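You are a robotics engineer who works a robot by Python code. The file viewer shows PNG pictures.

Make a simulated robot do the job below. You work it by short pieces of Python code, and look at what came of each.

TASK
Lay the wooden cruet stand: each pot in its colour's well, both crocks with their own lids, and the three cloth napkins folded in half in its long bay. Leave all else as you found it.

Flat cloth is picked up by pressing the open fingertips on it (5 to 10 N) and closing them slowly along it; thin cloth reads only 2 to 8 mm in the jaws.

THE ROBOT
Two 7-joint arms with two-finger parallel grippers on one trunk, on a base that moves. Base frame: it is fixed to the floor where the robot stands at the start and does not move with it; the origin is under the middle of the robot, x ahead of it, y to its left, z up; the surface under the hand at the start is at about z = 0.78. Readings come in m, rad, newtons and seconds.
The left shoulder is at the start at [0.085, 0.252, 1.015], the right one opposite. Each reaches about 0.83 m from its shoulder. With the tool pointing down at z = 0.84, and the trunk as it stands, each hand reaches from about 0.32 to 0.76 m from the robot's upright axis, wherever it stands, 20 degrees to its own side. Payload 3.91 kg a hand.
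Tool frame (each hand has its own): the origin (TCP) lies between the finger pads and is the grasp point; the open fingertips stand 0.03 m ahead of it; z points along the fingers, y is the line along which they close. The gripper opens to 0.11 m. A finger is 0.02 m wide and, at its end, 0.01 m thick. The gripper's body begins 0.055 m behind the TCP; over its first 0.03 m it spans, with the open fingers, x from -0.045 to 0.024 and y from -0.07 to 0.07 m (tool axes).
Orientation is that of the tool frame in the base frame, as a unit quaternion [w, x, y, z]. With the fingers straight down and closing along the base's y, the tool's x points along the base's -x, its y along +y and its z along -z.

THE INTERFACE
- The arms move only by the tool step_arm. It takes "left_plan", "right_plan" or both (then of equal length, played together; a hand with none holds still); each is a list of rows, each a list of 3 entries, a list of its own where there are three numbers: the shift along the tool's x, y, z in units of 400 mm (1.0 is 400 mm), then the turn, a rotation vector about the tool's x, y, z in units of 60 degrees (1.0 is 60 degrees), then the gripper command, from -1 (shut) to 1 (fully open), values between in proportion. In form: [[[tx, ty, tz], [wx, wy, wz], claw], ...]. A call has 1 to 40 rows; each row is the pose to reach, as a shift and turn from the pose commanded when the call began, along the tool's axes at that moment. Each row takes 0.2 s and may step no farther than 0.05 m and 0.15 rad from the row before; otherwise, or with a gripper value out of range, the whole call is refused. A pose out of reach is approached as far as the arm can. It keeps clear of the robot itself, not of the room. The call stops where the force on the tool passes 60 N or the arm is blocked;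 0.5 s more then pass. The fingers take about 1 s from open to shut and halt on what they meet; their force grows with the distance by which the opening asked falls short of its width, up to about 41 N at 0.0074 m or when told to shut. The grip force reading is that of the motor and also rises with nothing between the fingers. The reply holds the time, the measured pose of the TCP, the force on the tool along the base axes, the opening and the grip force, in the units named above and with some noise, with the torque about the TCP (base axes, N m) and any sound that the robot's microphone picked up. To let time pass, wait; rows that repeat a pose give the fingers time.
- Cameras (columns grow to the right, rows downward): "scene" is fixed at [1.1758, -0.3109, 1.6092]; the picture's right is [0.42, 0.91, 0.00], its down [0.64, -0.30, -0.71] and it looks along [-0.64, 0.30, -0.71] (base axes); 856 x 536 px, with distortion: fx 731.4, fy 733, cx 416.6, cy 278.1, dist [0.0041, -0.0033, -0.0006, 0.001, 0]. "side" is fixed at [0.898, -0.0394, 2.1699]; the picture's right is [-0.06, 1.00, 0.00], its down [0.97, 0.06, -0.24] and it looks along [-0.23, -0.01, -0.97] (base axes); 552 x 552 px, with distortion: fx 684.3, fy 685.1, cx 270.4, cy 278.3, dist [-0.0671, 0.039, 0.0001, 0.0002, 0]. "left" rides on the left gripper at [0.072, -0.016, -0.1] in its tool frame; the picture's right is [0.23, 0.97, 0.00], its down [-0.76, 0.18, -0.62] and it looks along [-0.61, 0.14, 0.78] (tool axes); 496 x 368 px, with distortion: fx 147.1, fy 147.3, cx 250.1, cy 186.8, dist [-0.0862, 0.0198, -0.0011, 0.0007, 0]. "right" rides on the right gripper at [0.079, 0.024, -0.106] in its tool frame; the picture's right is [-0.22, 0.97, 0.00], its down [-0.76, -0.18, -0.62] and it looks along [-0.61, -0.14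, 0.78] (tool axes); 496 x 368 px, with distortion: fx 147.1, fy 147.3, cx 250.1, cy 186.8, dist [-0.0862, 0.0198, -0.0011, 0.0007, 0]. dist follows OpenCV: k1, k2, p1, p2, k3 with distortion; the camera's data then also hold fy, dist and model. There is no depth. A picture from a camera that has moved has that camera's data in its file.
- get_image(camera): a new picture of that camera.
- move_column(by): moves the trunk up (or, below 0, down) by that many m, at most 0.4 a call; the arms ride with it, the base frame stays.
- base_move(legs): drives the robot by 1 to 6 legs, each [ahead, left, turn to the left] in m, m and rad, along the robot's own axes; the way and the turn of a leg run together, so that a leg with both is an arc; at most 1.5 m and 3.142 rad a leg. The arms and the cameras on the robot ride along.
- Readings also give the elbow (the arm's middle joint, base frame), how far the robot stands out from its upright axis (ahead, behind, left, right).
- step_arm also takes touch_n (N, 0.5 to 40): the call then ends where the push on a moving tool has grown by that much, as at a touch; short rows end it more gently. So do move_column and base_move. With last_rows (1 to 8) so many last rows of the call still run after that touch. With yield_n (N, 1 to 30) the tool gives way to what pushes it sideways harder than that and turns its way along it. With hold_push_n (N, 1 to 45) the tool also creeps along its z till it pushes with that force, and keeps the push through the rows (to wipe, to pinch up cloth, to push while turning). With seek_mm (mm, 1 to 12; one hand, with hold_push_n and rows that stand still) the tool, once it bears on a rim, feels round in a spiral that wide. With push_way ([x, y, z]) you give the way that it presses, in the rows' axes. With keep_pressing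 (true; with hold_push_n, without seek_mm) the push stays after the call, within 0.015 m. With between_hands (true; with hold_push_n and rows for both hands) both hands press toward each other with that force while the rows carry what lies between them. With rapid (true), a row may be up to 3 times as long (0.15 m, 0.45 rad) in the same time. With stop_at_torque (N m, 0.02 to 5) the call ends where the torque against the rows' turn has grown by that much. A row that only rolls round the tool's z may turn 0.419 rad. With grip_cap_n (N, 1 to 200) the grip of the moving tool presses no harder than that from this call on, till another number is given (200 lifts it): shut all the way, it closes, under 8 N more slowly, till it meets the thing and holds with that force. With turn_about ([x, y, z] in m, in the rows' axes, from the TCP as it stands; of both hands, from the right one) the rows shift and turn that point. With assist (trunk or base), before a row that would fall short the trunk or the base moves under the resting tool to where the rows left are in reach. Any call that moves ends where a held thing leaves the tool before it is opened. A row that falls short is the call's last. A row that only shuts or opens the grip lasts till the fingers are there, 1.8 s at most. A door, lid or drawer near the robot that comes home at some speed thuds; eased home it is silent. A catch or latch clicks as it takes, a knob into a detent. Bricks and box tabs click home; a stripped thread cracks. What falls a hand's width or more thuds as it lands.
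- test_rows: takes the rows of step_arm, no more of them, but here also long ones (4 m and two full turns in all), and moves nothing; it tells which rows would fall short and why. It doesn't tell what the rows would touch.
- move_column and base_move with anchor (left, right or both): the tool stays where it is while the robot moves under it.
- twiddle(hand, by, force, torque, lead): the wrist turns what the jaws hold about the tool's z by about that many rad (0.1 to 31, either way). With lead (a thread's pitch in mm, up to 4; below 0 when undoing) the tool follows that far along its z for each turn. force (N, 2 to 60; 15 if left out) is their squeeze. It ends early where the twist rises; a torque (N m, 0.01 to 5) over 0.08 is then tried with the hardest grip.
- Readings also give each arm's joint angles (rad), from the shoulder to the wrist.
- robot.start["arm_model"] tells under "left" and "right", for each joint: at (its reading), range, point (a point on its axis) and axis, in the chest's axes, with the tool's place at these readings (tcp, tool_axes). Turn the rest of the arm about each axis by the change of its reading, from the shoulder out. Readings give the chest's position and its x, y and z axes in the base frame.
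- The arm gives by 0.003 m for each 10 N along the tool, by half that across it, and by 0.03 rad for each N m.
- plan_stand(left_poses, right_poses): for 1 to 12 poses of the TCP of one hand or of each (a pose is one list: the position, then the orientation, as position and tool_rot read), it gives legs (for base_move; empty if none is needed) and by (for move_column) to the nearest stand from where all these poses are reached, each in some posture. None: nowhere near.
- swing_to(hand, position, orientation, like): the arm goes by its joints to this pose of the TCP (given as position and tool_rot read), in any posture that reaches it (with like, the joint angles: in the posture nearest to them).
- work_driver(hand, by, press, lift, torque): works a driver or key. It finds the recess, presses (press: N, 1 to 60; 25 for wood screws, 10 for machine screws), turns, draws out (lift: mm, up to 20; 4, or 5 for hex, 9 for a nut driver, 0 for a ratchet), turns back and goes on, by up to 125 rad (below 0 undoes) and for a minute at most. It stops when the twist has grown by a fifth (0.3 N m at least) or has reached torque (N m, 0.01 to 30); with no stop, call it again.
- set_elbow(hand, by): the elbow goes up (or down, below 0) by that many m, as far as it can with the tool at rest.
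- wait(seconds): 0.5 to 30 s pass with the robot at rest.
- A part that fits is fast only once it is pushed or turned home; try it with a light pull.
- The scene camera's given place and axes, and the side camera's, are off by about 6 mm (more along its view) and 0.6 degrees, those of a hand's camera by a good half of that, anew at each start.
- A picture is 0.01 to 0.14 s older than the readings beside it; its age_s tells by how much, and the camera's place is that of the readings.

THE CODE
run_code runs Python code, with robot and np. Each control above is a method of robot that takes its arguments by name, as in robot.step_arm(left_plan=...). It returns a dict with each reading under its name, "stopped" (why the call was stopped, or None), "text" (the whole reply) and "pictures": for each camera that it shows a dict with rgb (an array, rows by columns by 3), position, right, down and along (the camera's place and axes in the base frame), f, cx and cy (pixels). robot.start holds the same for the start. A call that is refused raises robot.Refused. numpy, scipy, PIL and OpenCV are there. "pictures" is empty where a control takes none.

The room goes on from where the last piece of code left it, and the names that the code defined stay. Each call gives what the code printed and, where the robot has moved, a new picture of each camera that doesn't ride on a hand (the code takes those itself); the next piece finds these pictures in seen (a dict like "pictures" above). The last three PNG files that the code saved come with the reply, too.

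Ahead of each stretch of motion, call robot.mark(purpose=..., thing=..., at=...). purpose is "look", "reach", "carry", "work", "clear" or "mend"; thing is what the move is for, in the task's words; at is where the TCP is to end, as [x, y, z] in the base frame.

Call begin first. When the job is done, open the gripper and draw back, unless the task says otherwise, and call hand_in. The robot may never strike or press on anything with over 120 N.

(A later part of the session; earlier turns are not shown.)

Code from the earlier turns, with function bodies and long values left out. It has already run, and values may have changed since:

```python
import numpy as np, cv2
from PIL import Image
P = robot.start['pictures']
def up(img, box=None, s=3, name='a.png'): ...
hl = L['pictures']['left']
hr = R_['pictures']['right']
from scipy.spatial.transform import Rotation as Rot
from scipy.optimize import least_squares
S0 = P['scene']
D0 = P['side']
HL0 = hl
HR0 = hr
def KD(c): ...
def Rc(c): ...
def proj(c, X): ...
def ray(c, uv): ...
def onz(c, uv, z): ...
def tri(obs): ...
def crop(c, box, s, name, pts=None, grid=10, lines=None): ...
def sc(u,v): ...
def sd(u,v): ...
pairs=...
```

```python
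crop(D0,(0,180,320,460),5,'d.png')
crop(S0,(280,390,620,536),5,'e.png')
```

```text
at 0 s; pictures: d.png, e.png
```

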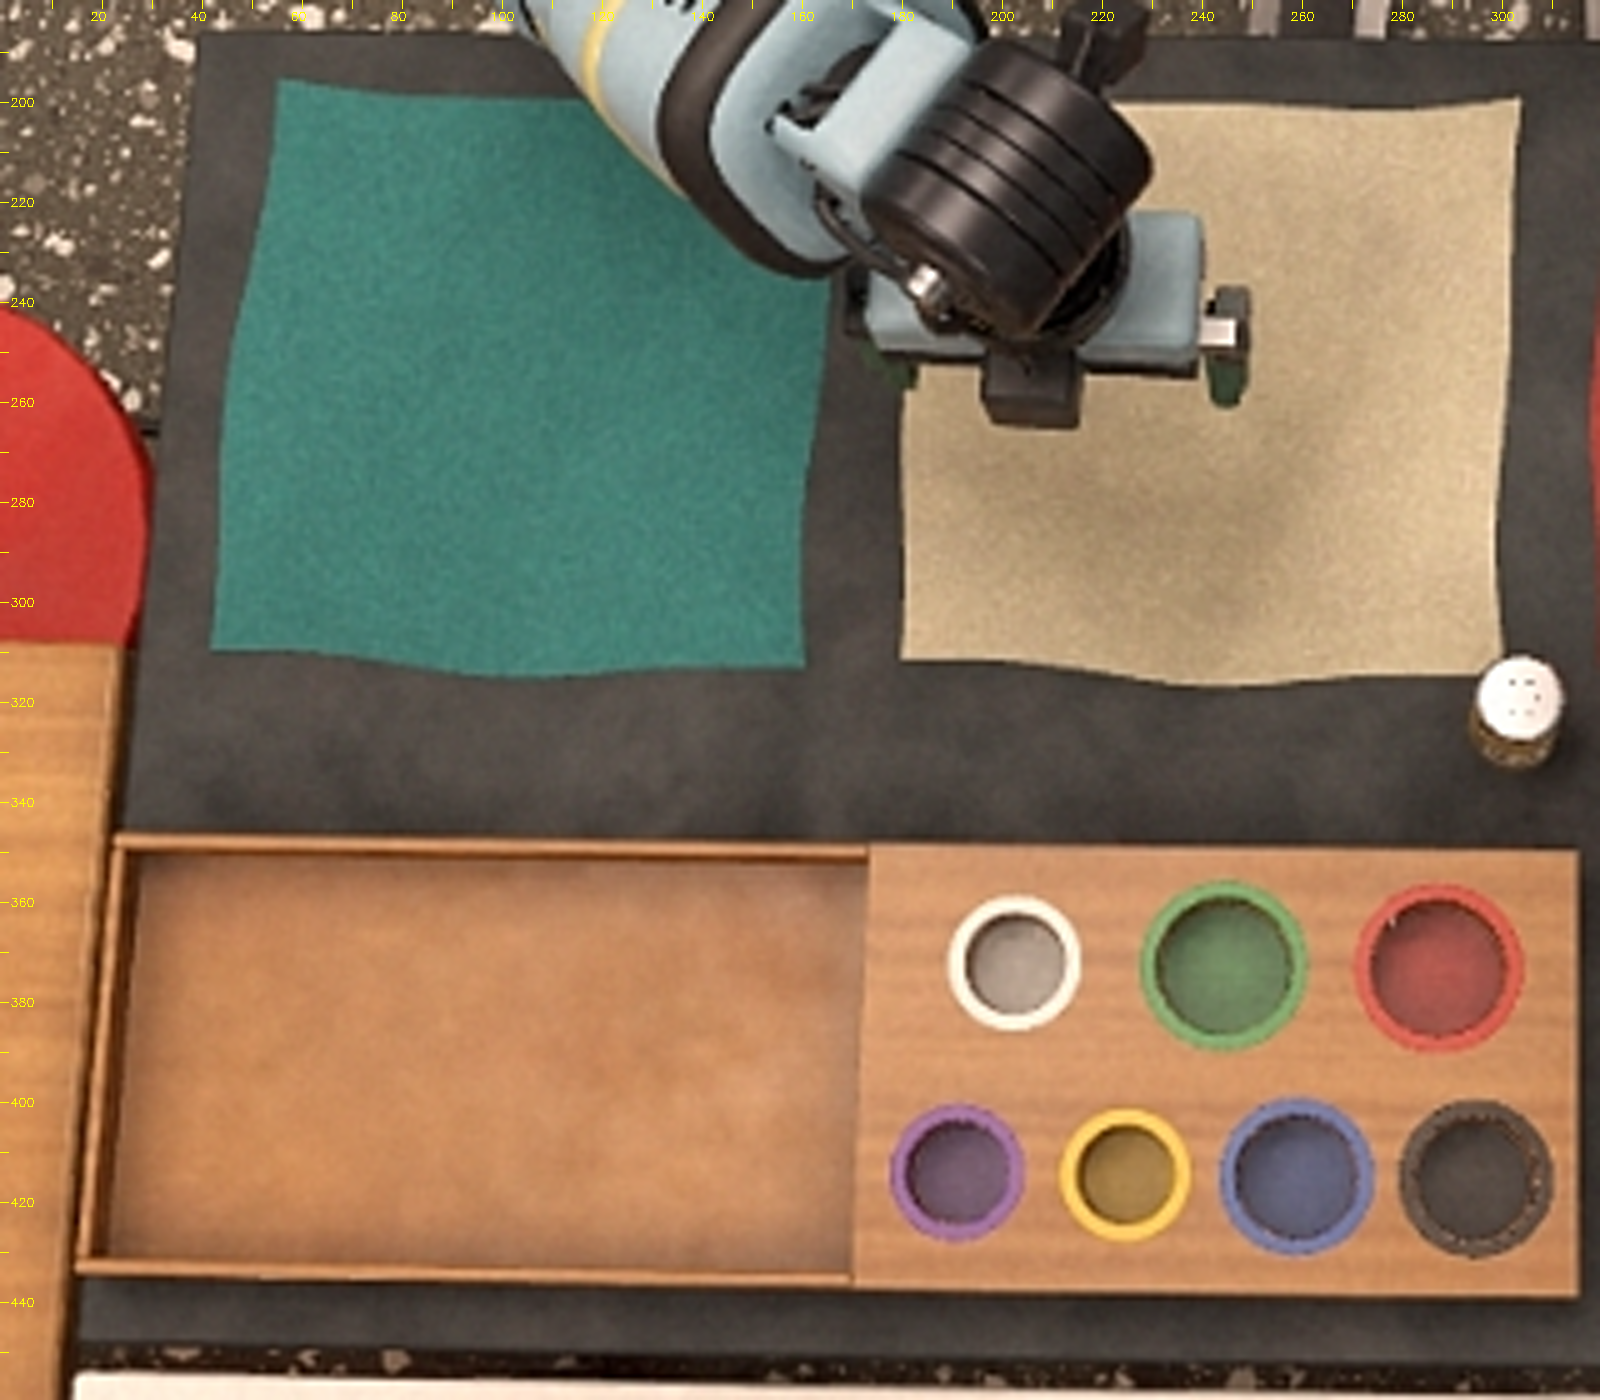

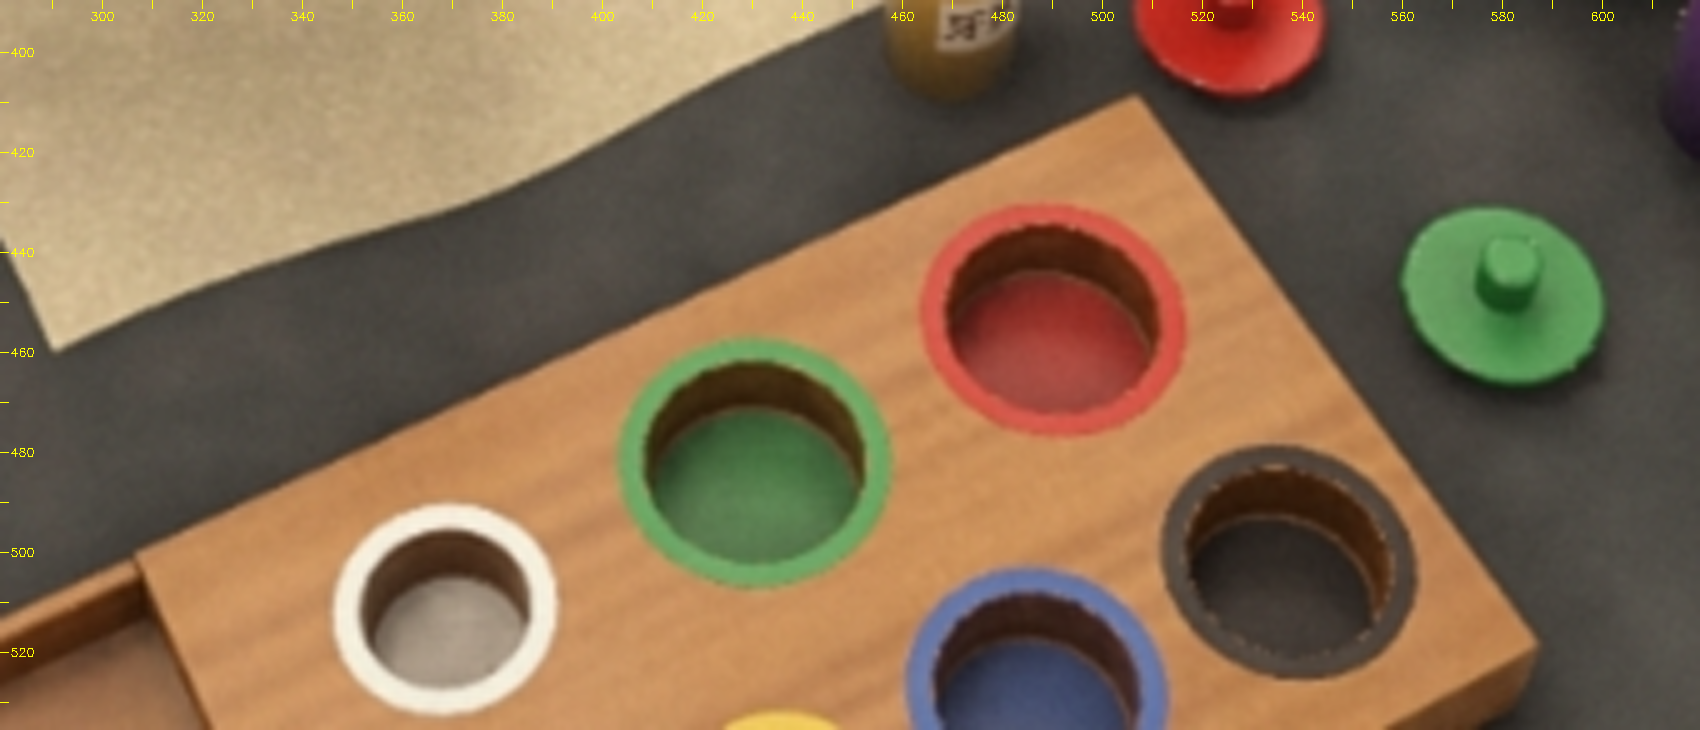

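```python
def cv(x0,y0,s): return lambda u,v:(x0+(u+0.5)/s-0.5, y0+(v+0.5)/s-0.5)
l_=cv(0,60,5); r1=cv(0,0,5); r2=cv(260,110,6); s1=cv(0,290,4); s2=cv(360,190,5); d1=cv(270,180,5); d2=cv(0,180,5); s3=cv(280,390,5); s4=cv(420,260,4)
CAMS={'S':S0,'D':D0,'L0':HL0,'R0':HR0}
GRP={'S':'S','D':'D','L0':'L','R0':'R'}
OBS={
 'teal_nr':{'S':s1(135,443),'D':d2(278,78),'R0':r1(44,416)},
 'teal_nl':{'S':s1(843,196),'R0':r1(706,174)},
 'teal_fr':{'D':d2(211,649),'R0':r1(633,972)},
 'teal_fl':{'S':s1(1048,743),'D':d2(805,667),'R0':r1(1040,877),'L0':l_(378,589)},
 'beige_nr':{'S':s1(943,152),'R0':r1(813,93),'L0':l_(80,84)},
 'beige_nl':{'S':s2(126,426),'D':d1(171,97),'L0':l_(746,225)},
 'beige_fr':{'S':s1(1163,682),'D':d2(901,659),'R0':r1(1117,850),'L0':l_(437,595)},
 'beige_fl':{'S':s2(492,996),'R0':r2(457,208)},
 'red_nr':{'S':s2(230,377),'D':d1(265,88),'L0':l_(835,230)},
 'red_nl':{'S':s2(872,153),'D':d1(844,105),'L0':l_(1377,333)},
 'red_fr':{'D':d1(252,666),'R0':r2(570,171)},
 'red_fl':{'S':s2(1316,634),'D':d1(854,681),'L0':l_(1264,713)},
 'st_nl':{'S':s3(1138,93),'D':d2(1579,850),'R0':r2(549,425)},
 'st_fl':{'S':s3(1539,643),'D':d2(1579,1297)},
 'st_nm':{'S':s3(135,553),'D':d2(869,844)},
 'w_red':{'S':s3(1053,319),'D':d2(1439,967)},
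 'w_green':{'S':s3(754,462),'D':d2(1224,965)},
 'w_white':{'S':s3(445,609),'D':d2(1015,963)},
 'w_black':{'S':s3(1288,561),'D':d2(1476,1178)},
 'yellow_top':{'S':s2(562,880),'D':d1(171,697),'R0':r2(574,378)},
 'green_rim':{'S':s2(1246,791),'D':d1(654,834),'R0':r2(1107,332)},
 'red_rim':{'S':s4(1074,463),'D':d1(826,1053),'R0':r2(1173,480)},
 'purple_top':{'S':s2(1382,956),'D':d1(633,1009),'R0':r2(997,530)},
 'white_top':{'S':s4(1014,619),'D':d1(653,1173),'R0':r2(936,630)},
 'black_top':{'S':s2(1457,531),'D':d1(869,773)},
 'blue_top':{'S':s4(1288,551),'D':d1(851,1260)},
 'red_knob':{'S':s2(834,981),'D':d1(344,797),'R0':r2(676,323)},
 'green_knob':{'S':s3(1511,258),'D':d1(382,1064),'R0':r2(652,525)},
 'red_lid':{'S':s2(829,1013),'D':d1(340,802),'R0':r2(660,299)},
 'green_lid':{'S':s3(1502,294),'D':d1(377,1067),'R0':r2(636,499)},
}
TABLE=[k for k in OBS if k.split('_')[0] in('teal','beige','red') and k.split('_')[1] in ('nr','nl','fr','fl')]
STAND=['st_nl','st_fl','st_nm','w_red','w_green','w_white','w_black']
def adj(c,p):
    # p: rotvec (camera axes), shift (camera axes)
    R0=Rc(c); R=Rot.from_rotvec(p[:3]).as_matrix()@R0
    d=dict(c); d['right'],d['down'],d['along']=R; d['position']=c['position']+R0.T@p[3:6]
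    return d
def bundle(extra=None, verbose=True, FIX={}):
    names=list(OBS); groups=['S','D','L','R']
    handviews=[k for k in CAMS if GRP[k] in 'LR']
    X0=[]
    for k in names:
        if len(OBS[k])>1: X0.append(tri([(CAMS[c],np.array(uv)) for c,uv in OBS[k].items()])[0])
        else:
            c,uv=list(OBS[k].items())[0]; X0.append(onz(CAMS[c],uv,0.78)[0])
    nv=len(handviews)
    x0=np.r_[np.zeros(24),0.76,0.79,np.zeros(3*nv),np.ravel(X0)]
    def unpack(x):
        G={g:x[6*i:6*i+6] for i,g in enumerate(groups)}
        V={v:x[26+3*i:29+3*i] for i,v in enumerate(handviews)}
        C={}
        for k,c in CAMS.items():
            C[k]=adj(c,G[GRP[k]])
            if k in V: C[k]['position']=C[k]['position']+V[k]
        return G,V,C,x[24],x[25],dict(zip(names,x[26+3*nv:].reshape(-1,3)))
    def res(x):
        G,V,C,zt,zs,X=unpack(x); r=[]
        for g in groups:
            f=1 if g in 'SD' else 0.55
            r+=list(G[g][:3]/(0.006*f)); r+=list(G[g][3:]/(np.array([.004,.004,.008])*f))
        for v in V: r+=list(V[v]/0.002)
        for c in C:
            ks=[k for k in names if c in OBS[k]]
            if not ks: continue
            r+=list(((proj(C[c],[X[k] for k in ks])-np.array([OBS[k][c] for k in ks]))/0.35).ravel())
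        for k in TABLE: r.append((X[k][2]-zt)/0.0004)
        for k in STAND: r.append((X[k][2]-zs)/0.0004)
        if extra: r+=list(extra(G,V,C,zt,zs,X))
        return np.array(r)
    s=least_squares(res,x0,loss='soft_l1',f_scale=2,x_scale=0.01)
    G,V,C,zt,zs,X=unpack(s.x)
    if verbose:
        cov=np.linalg.pinv(s.jac.T@s.jac); sd_=np.sqrt(np.diag(cov))
        print('cost',s.cost,'zt',zt,'+-',sd_[24],'zs',zs)
        for g in G: print(g,np.degrees(G[g][:3]),G[g][3:]*1000)
        for v in V: print(v,V[v]*1000)
        for i,k in enumerate(names):
            print(k,X[k],np.round(sd_[26+3*nv+3*i:29+3*nv+3*i]*1000,1),{c:tuple(np.round(proj(C[c],X[k])[0]-OBS[k][c],1).tolist()) for c in OBS[k]})
    return G,V,C,zt,zs,X
G,V,C,zt,zs,X=bundle()
```

```text
cost 40.64945406341036 zt 0.781604880663385 +- 0.0035246293471310162 zs 0.8131125264081362
S [-0.041  -0.123  -0.2681] [ 3.1545 -4.3888 -3.5503]
D [ 0.3043  0.0106 -0.1204] [-2.4335  0.6944 -1.6236]
L [-0.0321  0.1575 -0.2868] [-1.0272 -2.5442  2.1802]
R [-0.0286 -0.3542  0.116 ] [ 1.1609  1.1272 -0.1497]
L0 [-0.9604 -1.1052 -1.5891]
R0 [0.9011 0.7614 0.5927]
teal_nr [ 0.4118 -0.5359  0.7817] [2.9 3.6 3.5] {'S': (-0.1, 0.1), 'D': (0.1, -0.2), 'R0': (0.1, -0.1)}
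teal_nl [ 0.4061 -0.2865  0.7816] [2.6 2.6 3.5] {'S': (0.3, 0.1), 'R0': (-0.3, 0.0)}
teal_fr [ 0.6633 -0.5323  0.7817] [2.9 3.7 3.5] {'D': (-0.1, -0.1), 'R0': (0.3, -0.1)}
teal_fl [ 0.6575 -0.2833  0.7815] [2.7 2.6 3.5] {'S': (-0.0, -0.1), 'D': (-0.0, 0.2), 'R0': (0.3, -0.1), 'L0': (-0.5, 0.0)}
beige_nr [ 0.3998 -0.2472  0.7815] [2.6 2.5 3.5] {'S': (0.0, -0.3), 'R0': (-0.3, 0.1), 'L0': (0.2, 0.0)}
beige_nl [0.3926 0.0017 0.7816] [2.6 2.1 3.5] {'S': (-0.2, -0.0), 'D': (0.2, -0.0), 'L0': (-0.0, 0.1)}
beige_fr [ 0.6521 -0.2435  0.7816] [2.7 2.4 3.5] {'S': (-0.1, -0.1), 'D': (0.1, 0.3), 'R0': (0.0, 0.1), 'L0': (0.0, -0.3)}
beige_fl [0.6441 0.0051 0.7816] [2.6 2.1 3.5] {'S': (0.2, -0.2), 'R0': (-0.5, 0.0)}
red_nr [0.3866 0.0418 0.7816] [2.6 2.2 3.5] {'S': (0.0, 0.1), 'D': (0.1, 0.1), 'L0': (-0.1, -0.2)}
red_nl [0.3799 0.2911 0.7816] [2.7 2.7 3.6] {'S': (-0.2, 0.0), 'D': (-0.0, 0.0), 'L0': (0.3, 0.1)}
red_fr [0.6385 0.045  0.7815] [2.6 2.1 3.5] {'D': (-0.2, -0.0), 'R0': (0.2, 0.0)}
red_fl [0.6312 0.295  0.7817] [2.8 2.6 3.5] {'S': (0.0, 0.1), 'D': (0.1, -0.1), 'L0': (-0.2, -0.3)}
st_nl [0.7201 0.0366 0.8133] [2.8 2.1 3.4] {'S': (-0.1, 0.2), 'D': (-0.3, 0.4), 'R0': (0.5, -1.2)}
st_fl [0.893  0.044  0.8131] [3.2 2.2 3.4] {'S': (0.1, -0.0), 'D': (-0.2, -0.1)}
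st_nm [ 0.7322 -0.2454  0.8132] [2.8 2.4 3.4] {'S': (-0.0, 0.1), 'D': (0.2, -0.2)}
w_red [ 0.7692 -0.0164  0.813 ] [2.9 2.1 3.5] {'S': (-0.0, -0.2), 'D': (-0.1, 0.3)}
w_green [ 0.7729 -0.1013  0.813 ] [2.9 2.2 3.4] {'S': (-0.0, -0.2), 'D': (-0.1, 0.2)}
w_white [ 0.7765 -0.1839  0.8131] [2.9 2.3 3.4] {'S': (-0.0, -0.1), 'D': (-0.0, 0.1)}
w_black [0.8502 0.002  0.813 ] [3.1 2.1 3.4] {'S': (0.0, -0.2), 'D': (-0.1, 0.2)}
yellow_top [0.667  0.0099 0.8569] [2.6 2.  3.3] {'S': (-0.2, 0.0), 'D': (0.1, 0.2), 'R0': (0.2, -0.0)}
green_rim [0.7061 0.2032 0.8363] [2.7 2.4 3.4] {'S': (0.0, 0.0), 'D': (0.4, -0.5), 'R0': (-0.2, 0.3)}
red_rim [0.7886 0.2717 0.8349] [3.  2.6 3.5] {'S': (0.0, -0.3), 'D': (0.4, -0.1), 'R0': (-0.6, 0.2)}
purple_top [0.7771 0.191  0.8538] [2.9 2.4 3.4] {'S': (0.3, 0.1), 'D': (-0.6, -0.2), 'R0': (0.2, -0.1)}
white_top [0.8385 0.2006 0.853 ] [3.1 2.4 3.4] {'S': (-0.0, 0.5), 'D': (-0.2, -0.3), 'R0': (0.8, 0.0)}
black_top [0.6874 0.2742 0.8901] [2.7 2.6 3.5] {'S': (-0.0, -0.0), 'D': (0.0, 0.0)}
blue_top [0.8688 0.2685 0.8874] [3.2 2.7 3.5] {'S': (-0.1, -0.0), 'D': (0.1, 0.1)}
red_knob [0.6941 0.0827 0.804 ] [2.7 2.1 3.5] {'S': (-0.1, 0.3), 'D': (-0.2, -0.0), 'R0': (0.6, -0.1)}
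green_knob [0.7995 0.1014 0.8043] [3.  2.2 3.5] {'S': (0.0, 0.2), 'D': (-0.2, -0.1), 'R0': (0.3, -0.0)}
red_lid [0.6935 0.0836 0.7888] [2.7 2.2 3.6] {'S': (0.1, -0.1), 'D': (0.3, -0.2), 'R0': (-0.6, 0.2)}
green_lid [0.7996 0.1018 0.7877] [3.  2.2 3.6] {'S': (0.1, -0.1), 'D': (0.2, -0.1), 'R0': (-0.6, 0.1)}
at 0 s; pictures: none, as the robot has not moved
```

```python
SC=C['S']; DC=C['D']
crop(D0,(0,0,552,220),3,'a.png',grid=20)
crop(S0,(0,0,480,360),3,'b.png',grid=20)
crop(HL0,(0,0,496,200),3,'c.png',grid=20)
print(onz(DC,[(40,186),(450,189),(463,452),(14,447)],zt))
print('frame on floor',onz(SC,[(90,350),(45,183)],0), onz(DC,[(18,53),(135,35)],0))
print(robot.start['text'])
```

```text
[[ 0.3928 -0.5725  0.7816]
 [ 0.3517  0.3166  0.7816]
 [ 0.9035  0.3404  0.7816]
 [ 0.9441 -0.5528  0.7816]]
frame on floor [[-0.4219 -0.588  -0.    ]
 [-1.2928 -0.627   0.    ]] [[-0.3935 -1.0228  0.    ]
 [-0.4846 -0.6077  0.    ]]
clock: 0.0
left_position: [0.3675, 0.2286, 1.0413]
left_tool_rot: [0.0, -0.001, 1.0, 0.0]
left_wrist_force: [0.0, 0.0, 0.0]
left_wrist_torque: [0.0, 0.0, 0.0]
left_finger_gap: 0.11
left_grip_force: 0.1
left_joint angles: [2.429, 0.888, -1.091, 2.154, 2.117, -2.014, 1.435]
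left_elbow: [0.3051, 0.4931, 1.0851]
right_position: [0.5686, -0.1701, 0.9627]
right_tool_rot: [0.001, 0.001, 1.0, -0.002]
right_wrist_force: [0.0, 0.0, 0.0]
right_wrist_torque: [0.0, 0.0, 0.0]
right_finger_gap: 0.11
right_grip_force: 0.1
right_joint angles: [2.171, 0.497, -1.133, 1.499, 1.525, -2.005, 0.991]
right_elbow: [0.39, -0.387, 1.0251]
trunk travel left (down, up): [-0.275, 0.239]
robot x, y, heading: [0.0018, -0.0013, 0.003]
stands out: [0.62, 0.32, 0.57, 0.46]
chest position: [0.0685, 0.0, 1.0267]
chest axes: [[0.82, 0.0, -0.5723], [0.0, 1.0, 0.0], [0.5723, 0.0, 0.82]]
at 0 s; pictures: a.png, b.png, c.png
```

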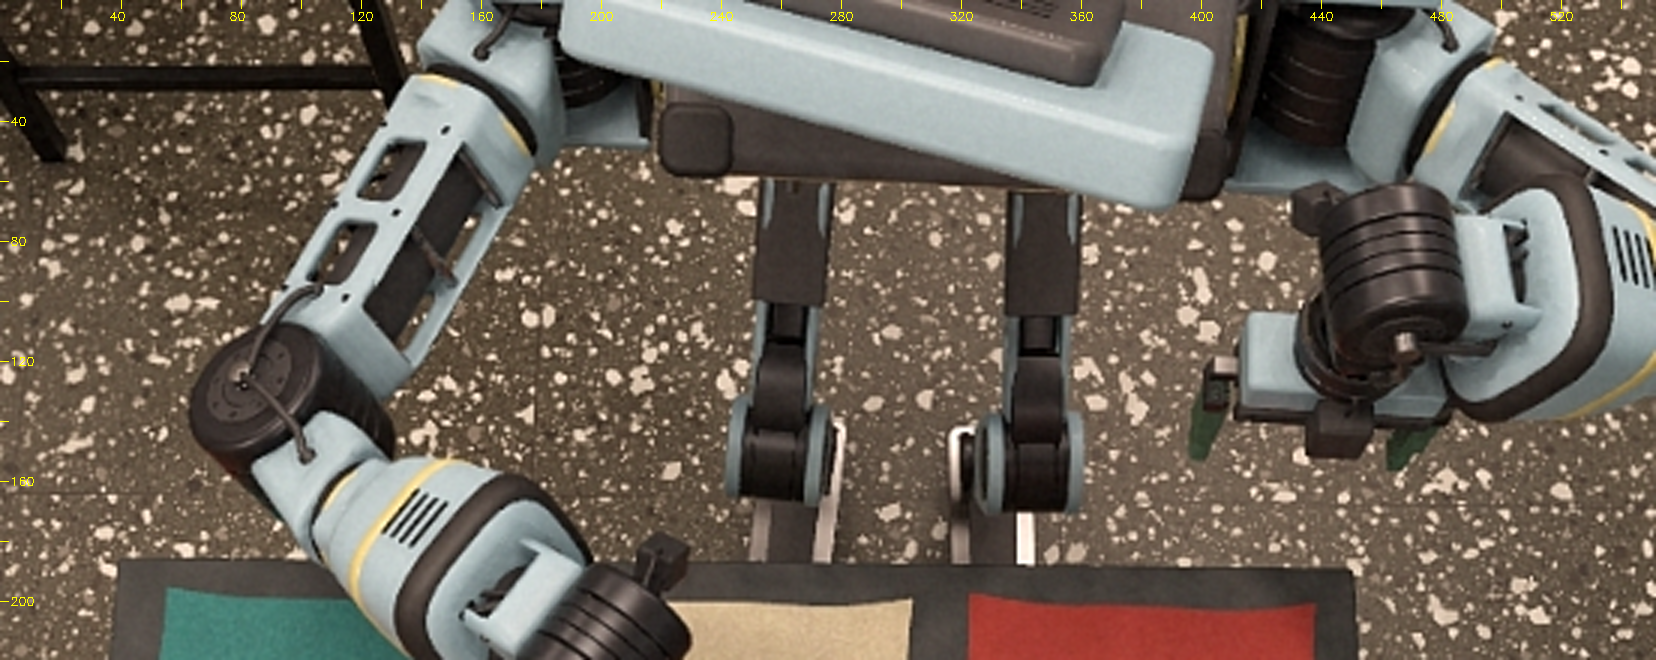

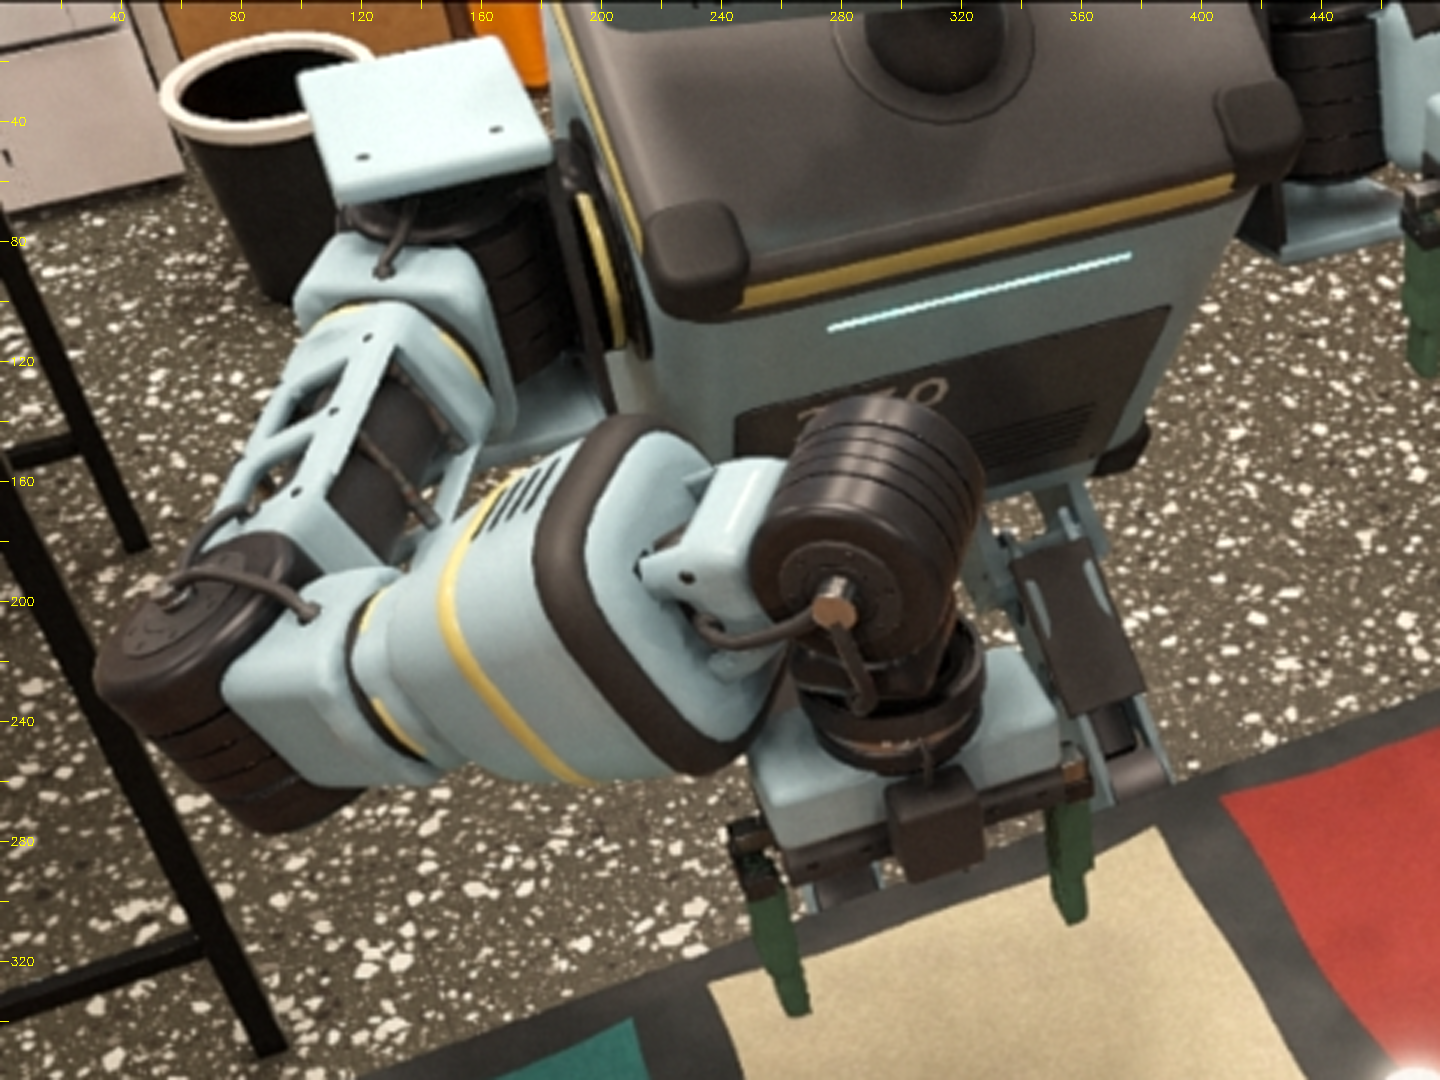

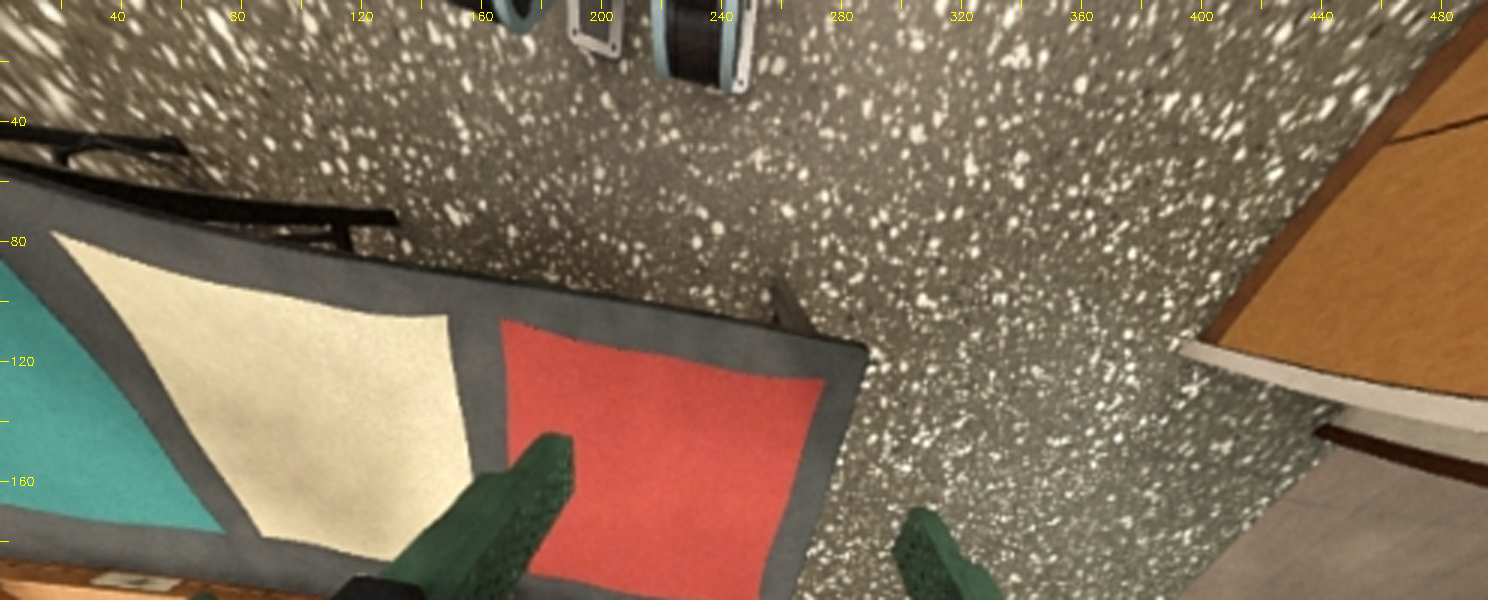

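```python
LC=C['L0']; RC=C['R0']
print('left knee', tri([(DC,np.array((345,166.))),(LC,np.array((230,28.)))]), tri([(DC,np.array((345,160.))),(SC,np.array((378,262.)))]))
print('chest corner r', tri([(DC,np.array((231,48.))),(SC,np.array((232,85.)))]))
print('chest low corner l', [onz(SC,(378,150),z) for z in (0.7,0.75,0.8,0.85)], ray(SC,(378,150)))
d=ray(SC,(376,152))[0]; 
for yy in (0.1,0.13,0.16): print(SC['position']+d*(yy-SC['position'][1])/d[1])
print('left table leg foot', onz(LC,(258,93),0))
from scipy.ndimage import map_coordinates, gaussian_filter
def sample(c,uv):
    im=c['rgb'].astype(float)
    return np.stack([map_coordinates(im[...,k],[uv[:,1],uv[:,0]],order=3,mode='nearest') for k in range(3)],1)
def edgepts(c,ctr,z,r0,dr=0.003,angs=np.radians(np.arange(0,360,10)),step=0.0002):
    pts=[]
    rs=np.arange(r0-dr,r0+dr,step)
    allp=np.array([[ctr[0]+r*np.cos(a),ctr[1]+r*np.sin(a),z] for a in angs for r in rs])
    col=sample(c,proj(c,allp)).reshape(len(angs),len(rs),3)
    for i,a in enumerate(angs):
        g=np.linalg.norm(np.gradient(gaussian_filter(col[i],(1.5,0)),axis=0),axis=1)
        j=np.argmax(g)
        if 0<j<len(rs)-1: pts.append([ctr[0]+rs[j]*np.cos(a),ctr[1]+rs[j]*np.sin(a)])
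    return np.array(pts)
def fitcircle(c,ctr,z,r0,dr=0.003,angs=np.radians(np.arange(0,360,8))):
    ctr=np.array(ctr[:2],float)
    for it in range(3):
        p=edgepts(c,ctr,z,r0,dr,angs)
        s=least_squares(lambda x:np.linalg.norm(p-x[:2],axis=1)-x[2],[*ctr,r0],loss='soft_l1',f_scale=0.0003)
        ctr=s.x[:2]; r0=s.x[2]; dr=max(0.002,dr*0.75)
    return ctr,r0,np.std(s.fun),len(p)
W0=dict(red=(d2(1439,967),.033,.0275),green=(d2(1224,965),.033,.0275),white=(d2(1015,963),.0262,.0203),purple=(d2(958,1172),.0262,.0203),yellow=(d2(1126,1174),.025,.019),blue=(d2(1297,1176),.030,.0245),black=(d2(1476,1178),.030,.0245))
WELL={}
for k,(uv,ro,ri) in W0.items():
    c0=onz(DC,uv,zs)[0]
    a=fitcircle(DC,c0,zs,ro); b=fitcircle(DC,a[0],zs,ri,0.0025)
    WELL[k]=a[0]
    print(k,'D outer',a,'inner',b)
    if k in('red','green','white','black'): print('    S',fitcircle(SC,c0,zs,ro),fitcircle(SC,c0,zs,ri,0.0025))
for k,r in dict(green_rim=.0265,red_rim=.0265,purple_top=.018,white_top=.018,yellow_top=.016,red_lid=.0255,green_lid=.0255,black_top=.009,blue_top=.009).items():
    print(k,X[k],fitcircle(DC,X[k],X[k][2],r,0.0025),fitcircle(SC,X[k],X[k][2],r,0.0025))
```

```text
left knee (array([0.1824, 0.1177, 0.4724]), [array([0.5, 0.5]), array([-0.4, -0.7])]) (array([0.2173, 0.0822, 0.6223]), [array([-8. , -4.8]), array([11.5,  1.2])])
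chest corner r (array([ 0.2157, -0.1508,  1.0696]), [array([0.4, 0.2]), array([-0.6, -0.1])])
chest low corner l [array([[-0.0385,  0.1697,  0.7   ]]), array([[0.028 , 0.1436, 0.75  ]]), array([[0.0944, 0.1175, 0.8   ]]), array([[0.1608, 0.0914, 0.85  ]])] [[-0.7622  0.2995 -0.5739]]
[0.1283 0.1    0.8224]
[0.0512 0.13   0.7641]
[-0.0259  0.16    0.7058]
left table leg foot [[0.3826 0.2869 0.    ]]
red D outer (array([ 0.7689, -0.0164]), np.float64(0.03364998396576312), np.float64(0.0003309757068439092), 45) inner (array([ 0.769 , -0.0166]), np.float64(0.027369268824602718), np.float64(0.00035606120266486446), 45)
    S (array([ 0.7689, -0.0163]), np.float64(0.03337464611885551), np.float64(0.00019935492765481486), 45) (array([ 0.769 , -0.0166]), np.float64(0.026945243063207402), np.float64(0.0002581900735582856), 45)
green D outer (array([ 0.7726, -0.1013]), np.float64(0.03369072909522613), np.float64(0.0003346137988360785), 45) inner (array([ 0.7727, -0.1012]), np.float64(0.027417360759220834), np.float64(0.0002931225025594896), 45)
    S (array([ 0.7726, -0.1011]), np.float64(0.03330512291466217), np.float64(0.00021679288492283406), 45) (array([ 0.7728, -0.1013]), np.float64(0.027033284242180544), np.float64(0.0002129167841689479), 45)
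white D outer (array([ 0.7761, -0.1841]), np.float64(0.02642175997647266), np.float64(0.00021425980124680928), 45) inner (array([ 0.7764, -0.184 ]), np.float64(0.02022992226810665), np.float64(0.0001864105913779549), 45)
    S (array([ 0.776 , -0.1838]), np.float64(0.02641338336718575), np.float64(0.00015118184629872724), 45) (array([ 0.7763, -0.1838]), np.float64(0.02016663023583707), np.float64(0.00010685193516184284), 45)
purple D outer (array([ 0.859 , -0.2004]), np.float64(0.02668512021993823), np.float64(0.0002559390994549918), 45) inner (array([ 0.8589, -0.2002]), np.float64(0.02046116080677391), np.float64(0.0003396691465666965), 45)
yellow D outer (array([ 0.8559, -0.1347]), np.float64(0.025206424506198685), np.float64(0.00019673919541093768), 45) inner (array([ 0.8561, -0.1345]), np.float64(0.019428808756630257), np.float64(0.0001676071585902261), 45)
blue D outer (array([ 0.853 , -0.0677]), np.float64(0.030472070198423518), np.float64(0.0002742327356936294), 45) inner (array([ 0.853 , -0.0678]), np.float64(0.024393346851956266), np.float64(0.0003938830131836599), 45)
black D outer (array([0.85  , 0.0022]), np.float64(0.030489193825639284), np.float64(0.0003020405754654803), 45) inner (array([0.8497, 0.0021]), np.float64(0.023598493124554497), np.float64(0.000774221731389685), 45)
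    S (array([0.85  , 0.0021]), np.float64(0.030278413523674257), np.float64(0.00010647576582390291), 45) (array([0.8502, 0.0017]), np.float64(0.02369695681517788), np.float64(0.00039091544383271676), 45)
green_rim [0.7061 0.2032 0.8363] (array([0.7068, 0.2023]), np.float64(0.025816590569780057), np.float64(0.00033908024963349656), 45) (array([0.7067, 0.2027]), np.float64(0.02601000763980635), np.float64(0.0002402436674687586), 45)
red_rim [0.7886 0.2717 0.8349] (array([0.7893, 0.2708]), np.float64(0.02567925280378632), np.float64(0.00018193472059910176), 45) (array([0.7886, 0.2719]), np.float64(0.02607606014882023), np.float64(0.00024887336387951293), 45)
purple_top [0.7771 0.191  0.8538] (array([0.777 , 0.1914]), np.float64(0.018175755618266034), np.float64(0.0003683762701708824), 45) (array([0.7773, 0.1908]), np.float64(0.018074892600677017), np.float64(0.0005477569836504057), 45)
white_top [0.8385 0.2006 0.853 ] (array([0.839 , 0.2016]), np.float64(0.017410061337795026), np.float64(0.0006973696272731728), 45) (array([0.8387, 0.2007]), np.float64(0.01784247256578553), np.float64(0.0004863817831064287), 45)
yellow_top [0.667  0.0099 0.8569] (array([0.6668, 0.0092]), np.float64(0.01609964310575378), np.float64(0.0002520092752759514), 45) (array([0.6662, 0.0101]), np.float64(0.01643029269670905), np.float64(0.0004881712967730414), 45)
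red_lid [0.6935 0.0836 0.7888] (array([0.694 , 0.0829]), np.float64(0.025072873066302903), np.float64(0.00020801218043762845), 45) (array([0.6934, 0.083 ]), np.float64(0.025875087609979776), np.float64(0.0002819963503013006), 45)
green_lid [0.7996 0.1018 0.7877] (array([0.7999, 0.1014]), np.float64(0.02530882398410624), np.float64(0.00025673832847079034), 45) (array([0.7994, 0.1019]), np.float64(0.025593960990117265), np.float64(0.0003237376214578503), 45)
black_top [0.6874 0.2742 0.8901] (array([0.6865, 0.2731]), np.float64(0.008096490797705759), np.float64(0.0007359172025123952), 45) (array([0.6874, 0.2742]), np.float64(0.009232104693697693), np.float64(0.0004522485755220857), 45)
blue_top [0.8688 0.2685 0.8874] (array([0.8686, 0.2685]), np.float64(0.007036994745861962), np.float64(0.0002671089529012422), 45) (array([0.8677, 0.2698]), np.float64(0.007349414940543127), np.float64(0.00041601646089069107), 45)
at 0 s; pictures: none, as the robot has not moved
```

```python
def Rdown(yaw_deg, tilt_deg=0):
    # yaw about world z from the start orientation (x_t=-X, y_t=+Y, z_t=-Z); tilt: fingers lean toward +X (world, table frame)
    R=Rot.from_euler('z',yaw_deg,degrees=True)*Rot.from_quat([0,1,0,0])
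    return Rot.from_euler('y',-tilt_deg,degrees=True)*R
def wxyz(R): q=R.as_quat(); return [float(q[3]),float(q[0]),float(q[1]),float(q[2])]
def fromq(q): return Rot.from_quat([q[1],q[2],q[3],q[0]])
AM=robot.start['arm_model']
def fk(hand,q,full=False):
    m=AM[hand]; R=np.eye(3); t=np.zeros(3); pts=[]
    for i in range(7):
        a=np.array(m['axis'][i]); a=a/np.linalg.norm(a); p=np.array(m['point'][i])
        pts.append(R@p+t)
        Ri=Rot.from_rotvec(a*(q[i]-m['at'][i])).as_matrix()
        t=t+R@(p-Ri@p); R=R@Ri
    T=np.array(m['tool_axes']).T
    if full: return R@np.array(m['tcp'])+t, R@T, np.array(pts)
    return R@np.array(m['tcp'])+t, R@T
CH_P=np.array(robot.start['chest position']); CH_R=np.array(robot.start['chest axes']).T
for h in('left','right'):
    p,R,pts=fk(h,AM[h]['at'],True); print(h,CH_P+CH_R@p,(CH_R@R).round(2)); print((CH_R@pts.T).T+CH_P)
def ik(hand,pos,R,base=(0,0,0),q0=None,dz=0,w=0.002):
    Rb=Rot.from_euler('z',base[2]).as_matrix()
    cp=Rb@CH_P+np.array([base[0],base[1],dz]); cr=Rb@CH_R
    pt=cr.T@(np.array(pos)-cp); Rt=cr.T@R.as_matrix()
    rg=np.array(AM[hand]['range']); 
    if q0 is None: q0=np.array(AM[hand]['at'])
    q0=np.clip(q0,rg[:,0]+0.021,rg[:,1]-0.021)
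    def f(q):
        p,Rr=fk(hand,q)
        return np.r_[(p-pt),0.2*Rot.from_matrix(Rt.T@Rr).as_rotvec(),w*(q-q0)]
    s=least_squares(f,q0,bounds=(rg[:,0]+0.02,rg[:,1]-0.02))
    e=np.linalg.norm(f(s.x)[:6]); pts=fk(hand,s.x,True)[2]
    return s.x,e,(cr@pts.T).T+cp
poses=[]
for p in [(0.869,0.2685,0.86),(0.869,0.2685,0.98),(0.859,-0.2,0.86),(0.859,-0.2,0.93),(0.667,0.01,0.86),(0.687,0.274,0.97)]:
    poses.append(list(p)+wxyz(Rdown(0)))
r=robot.plan_stand(left_poses=poses); print(r['text'])
for b in [(0.2,-0.15,0),(0.22,-0.2,0),(0.25,-0.2,0)]:
    print(b)
    for p in poses:
        for yaw in (0,-90):
            q,e,pts=ik('left',p[:3],Rdown(yaw),b); print('  ',p[:3],yaw,q.round(2),round(e,4),pts[3].round(2))
```

```text
left [0.3678 0.2286 1.0412] [[-1. -0. -0.]
 [-0.  1. -0.]
 [ 0. -0. -1.]]
[[0.0849 0.182  1.0153]
 [0.0849 0.252  1.0153]
 [0.146  0.3294 1.0308]
 [0.305  0.4934 1.0854]
 [0.3418 0.4156 1.1417]
 [0.3679 0.2287 1.2312]
 [0.3679 0.2286 1.1763]]
right [ 0.5687 -0.17    0.9629] [[-1.  0.  0.]
 [ 0.  1. -0.]
 [-0. -0. -1.]]
[[ 0.0849 -0.182   1.0153]
 [ 0.0849 -0.252   1.0153]
 [ 0.1727 -0.2996  1.0145]
 [ 0.3904 -0.3869  1.0253]
 [ 0.4646 -0.3281  1.0654]
 [ 0.5684 -0.1694  1.153 ]
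 [ 0.5685 -0.1696  1.098 ]]
legs: [[0.225, -0.15, 0.0], [0.0, 0.0, -0.524]]
by: 0.1
(0.2, -0.15, 0)
   [0.869, 0.2685, 0.86] 0 [ 2.21  0.68 -1.51  0.85  1.53 -1.65  0.16] 0.0001 [0.56 0.29 1.03]
   [0.869, 0.2685, 0.86] -90 [ 2.22  0.68 -1.52  0.85  1.54 -1.65 -1.41] 0.0002 [0.56 0.29 1.03]
   [0.869, 0.2685, 0.98] 0 [ 2.43  0.58 -1.53  0.64  1.55 -1.84  0.07] 0.0002 [0.57 0.26 1.09]
   [0.869, 0.2685, 0.98] -90 [ 2.43  0.58 -1.53  0.64  1.55 -1.84 -1.5 ] 0.0003 [0.57 0.26 1.09]
   [0.859, -0.2, 0.86] 0 [ 2.24 -0.38 -1.58  0.21  1.61 -1.6   0.6 ] 0.0049 [ 0.58 -0.05  1.03]
   [0.859, -0.2, 0.86] -90 [ 2.24 -0.38 -1.58  0.21  1.61 -1.6  -0.97] 0.0048 [ 0.58 -0.05  1.03]
   [0.859, -0.2, 0.93] 0 [ 2.36 -0.38 -1.55  0.2   1.64 -1.69  0.59] 0.0103 [ 0.58 -0.05  1.07]
   [0.859, -0.2, 0.93] -90 [ 2.36 -0.38 -1.54  0.2   1.64 -1.69 -0.98] 0.0103 [ 0.58 -0.05  1.07]
   [0.667, 0.01, 0.86] 0 [ 2.12  0.7  -1.39  2.01  1.59 -1.72  1.3 ] 0.0 [0.56 0.29 1.  ]
   [0.667, 0.01, 0.86] -90 [ 2.11  0.7  -1.38  2.01  1.59 -1.72 -0.27] 0.0 [0.56 0.29 1.  ]
   [0.687, 0.274, 0.97] 0 [ 2.27  1.19 -1.25  1.73  1.68 -1.97  0.57] 0.0 [0.43 0.4  1.04]
   [0.687, 0.274, 0.97] -90 [ 2.25  1.19 -1.22  1.73  1.67 -1.98 -1.  ] 0.0001 [0.43 0.4  1.04]
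(0.22, -0.2, 0)
   [0.869, 0.2685, 0.86] 0 [ 2.21  0.79 -1.5   0.88  1.53 -1.66  0.09] 0.0001 [0.56 0.27 1.03]
   [0.869, 0.2685, 0.86] -90 [ 2.21  0.79 -1.51  0.88  1.53 -1.65 -1.48] 0.0002 [0.56 0.27 1.03]
   [0.869, 0.2685, 0.98] 0 [ 2.43  0.68 -1.52  0.68  1.53 -1.85 -0.  ] 0.0002 [0.57 0.24 1.09]
   [0.869, 0.2685, 0.98] -90 [ 2.43  0.68 -1.53  0.68  1.54 -1.85 -1.57] 0.0002 [0.57 0.24 1.09]
   [0.859, -0.2, 0.86] 0 [ 2.23 -0.03 -1.54  0.83  1.59 -1.62  0.86] 0.0001 [0.64 0.01 1.03]
   [0.859, -0.2, 0.86] -90 [ 2.23 -0.03 -1.54  0.84  1.59 -1.63 -0.71] 0.0002 [0.64 0.01 1.03]
   [0.859, -0.2, 0.93] 0 [ 2.34 -0.06 -1.5   0.75  1.64 -1.73  0.82] 0.0001 [0.63 0.   1.07]
   [0.859, -0.2, 0.93] -90 [ 2.34 -0.06 -1.49  0.75  1.63 -1.73 -0.75] 0.0002 [0.63 0.   1.07]
   [0.667, 0.01, 0.86] 0 [ 2.1   0.87 -1.36  2.12  1.6  -1.72  1.24] 0.0 [0.54 0.29 1.  ]
   [0.667, 0.01, 0.86] -90 [ 2.09  0.87 -1.35  2.12  1.6  -1.73 -0.33] 0.0 [0.54 0.29 1.  ]
   [0.687, 0.274, 0.97] 0 [ 2.27  1.3  -1.25  1.71  1.66 -1.98  0.44] 0.0 [0.42 0.37 1.04]
   [0.687, 0.274, 0.97] -90 [ 2.26  1.3  -1.22  1.71  1.66 -1.98 -1.14] 0.0001 [0.42 0.37 1.03]
(0.25, -0.2, 0)
   [0.869, 0.2685, 0.86] 0 [ 2.19  0.91 -1.46  1.1   1.52 -1.67  0.19] 0.0001 [0.56 0.3  1.02]
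   [0.869, 0.2685, 0.86] -90 [ 2.19  0.91 -1.47  1.1   1.53 -1.67 -1.38] 0.0001 [0.56 0.3  1.02]
   [0.869, 0.2685, 0.98] 0 [ 2.41  0.83 -1.46  0.95  1.54 -1.89  0.13] 0.0001 [0.58 0.28 1.07]
   [0.869, 0.2685, 0.98] -90 [ 2.41  0.83 -1.47  0.95  1.54 -1.89 -1.44] 0.0001 [0.57 0.28 1.08]
   [0.859, -0.2, 0.86] 0 [ 2.22  0.06 -1.52  1.06  1.58 -1.63  1.  ] 0.0001 [0.67 0.04 1.03]
   [0.859, -0.2, 0.86] -90 [ 2.22  0.06 -1.52  1.06  1.58 -1.64 -0.57] 0.0001 [0.67 0.04 1.03]
   [0.859, -0.2, 0.93] 0 [ 2.33  0.04 -1.48  1.    1.64 -1.73  0.98] 0.0001 [0.66 0.03 1.07]
   [0.859, -0.2, 0.93] -90 [ 2.32  0.04 -1.46  1.    1.63 -1.74 -0.59] 0.0001 [0.66 0.03 1.07]
   [0.667, 0.01, 0.86] 0 [ 2.09  0.91 -1.35  2.23  1.62 -1.73  1.32] 0.0 [0.56 0.3  1.  ]
   [0.667, 0.01, 0.86] -90 [ 2.07  0.91 -1.33  2.23  1.62 -1.74 -0.25] 0.0 [0.56 0.3  1.  ]
   [0.687, 0.274, 0.97] 0 [ 2.27  1.38 -1.23  1.82  1.7  -1.98  0.47] 0.0 [0.42 0.37 1.03]
   [0.687, 0.274, 0.97] -90 [ 2.25  1.38 -1.21  1.82  1.7  -1.99 -1.1 ] 0.0001 [0.42 0.37 1.03]
at 0 s; pictures: scene, side
```

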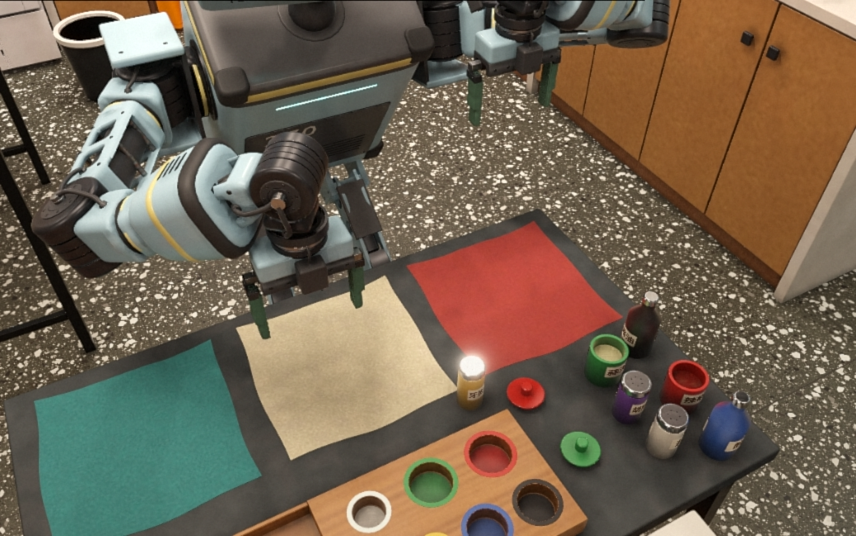

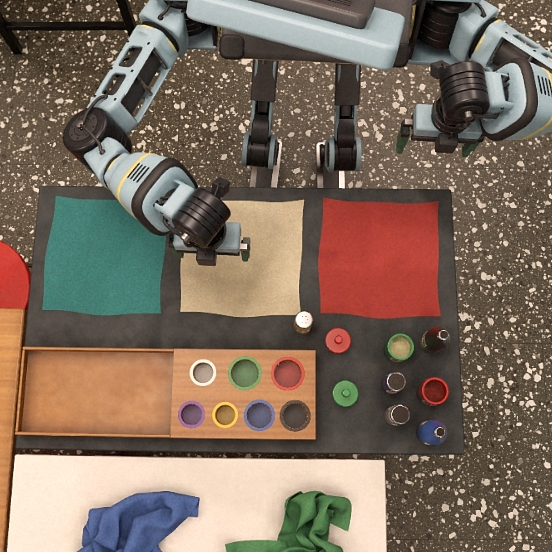

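```python
ST=dict(robot.start)
LOG=[]
def upd(r):
    for k,v in r.items():
        if k not in('pictures',): ST[k]=v
    LOG.append({k:v for k,v in r.items() if k!='pictures'})
    return r
def pose(h): return np.array(ST[h+'_position'],float), fromq(ST[h+'_tool_rot'])
def show(h=('left',)):
    print('t',ST['clock'],'stopped:',ST['stopped'])
    for k in h:
        p,R=pose(k); M=R.as_matrix()
        print(' ',k,p,'z',M[:,2].round(3),'yaw',round(np.degrees(np.arctan2(-M[1,0],-M[0,0])),1),'F',ST[k+'_wrist_force'],'T',ST[k+'_wrist_torque'],'gap',ST[k+'_finger_gap'],'grip',ST[k+'_grip_force'],'q',np.round(ST[k+'_joint angles'],2))
    for l in ST['text'].split('\n'):
        if any(w in l for w in('sound','heard','short','stop','left the')): print('  >>',l)
robot.mark(purpose='reach',thing='yellow pot',at=[0.6025,0.044,1.041])
r=upd(robot.base_move(legs=[[0.233,-0.184,0.0]]))
print(r['text'])
```

```text
clock: 2.6
left_position: [0.5995, 0.0424, 1.0413]
left_tool_rot: [0.0, 0.0, 1.0, 0.0]
left_wrist_force: [0.3, -0.2, 0.2]
left_wrist_torque: [0.03, 0.04, 0.0]
left_finger_gap: 0.11
left_grip_force: 0.1
left_joint angles: [2.429, 0.888, -1.091, 2.154, 2.117, -2.014, 1.435]
left_elbow: [0.5369, 0.3082, 1.0849]
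right_position: [0.7996, -0.3563, 0.9626]
right_tool_rot: [0.001, 0.001, 1.0, -0.002]
right_wrist_force: [-0.3, 0.4, -0.8]
right_wrist_torque: [-0.05, -0.03, 0.0]
right_finger_gap: 0.11
right_grip_force: 0.0
right_joint angles: [2.171, 0.497, -1.133, 1.499, 1.525, -2.005, 0.991]
right_elbow: [0.621, -0.573, 1.025]
trunk travel left (down, up): [-0.275, 0.239]
robot x, y, heading: [0.2328, -0.183, -0.002]
stands out: [0.62, 0.32, 0.57, 0.46]
chest position: [0.2996, -0.1855, 1.0265]
chest axes: [[0.8198, -0.0013, -0.5726], [0.0017, 1.0, 0.0002], [0.5726, -0.0012, 0.8198]]
at 3 s; pictures: scene, side
```

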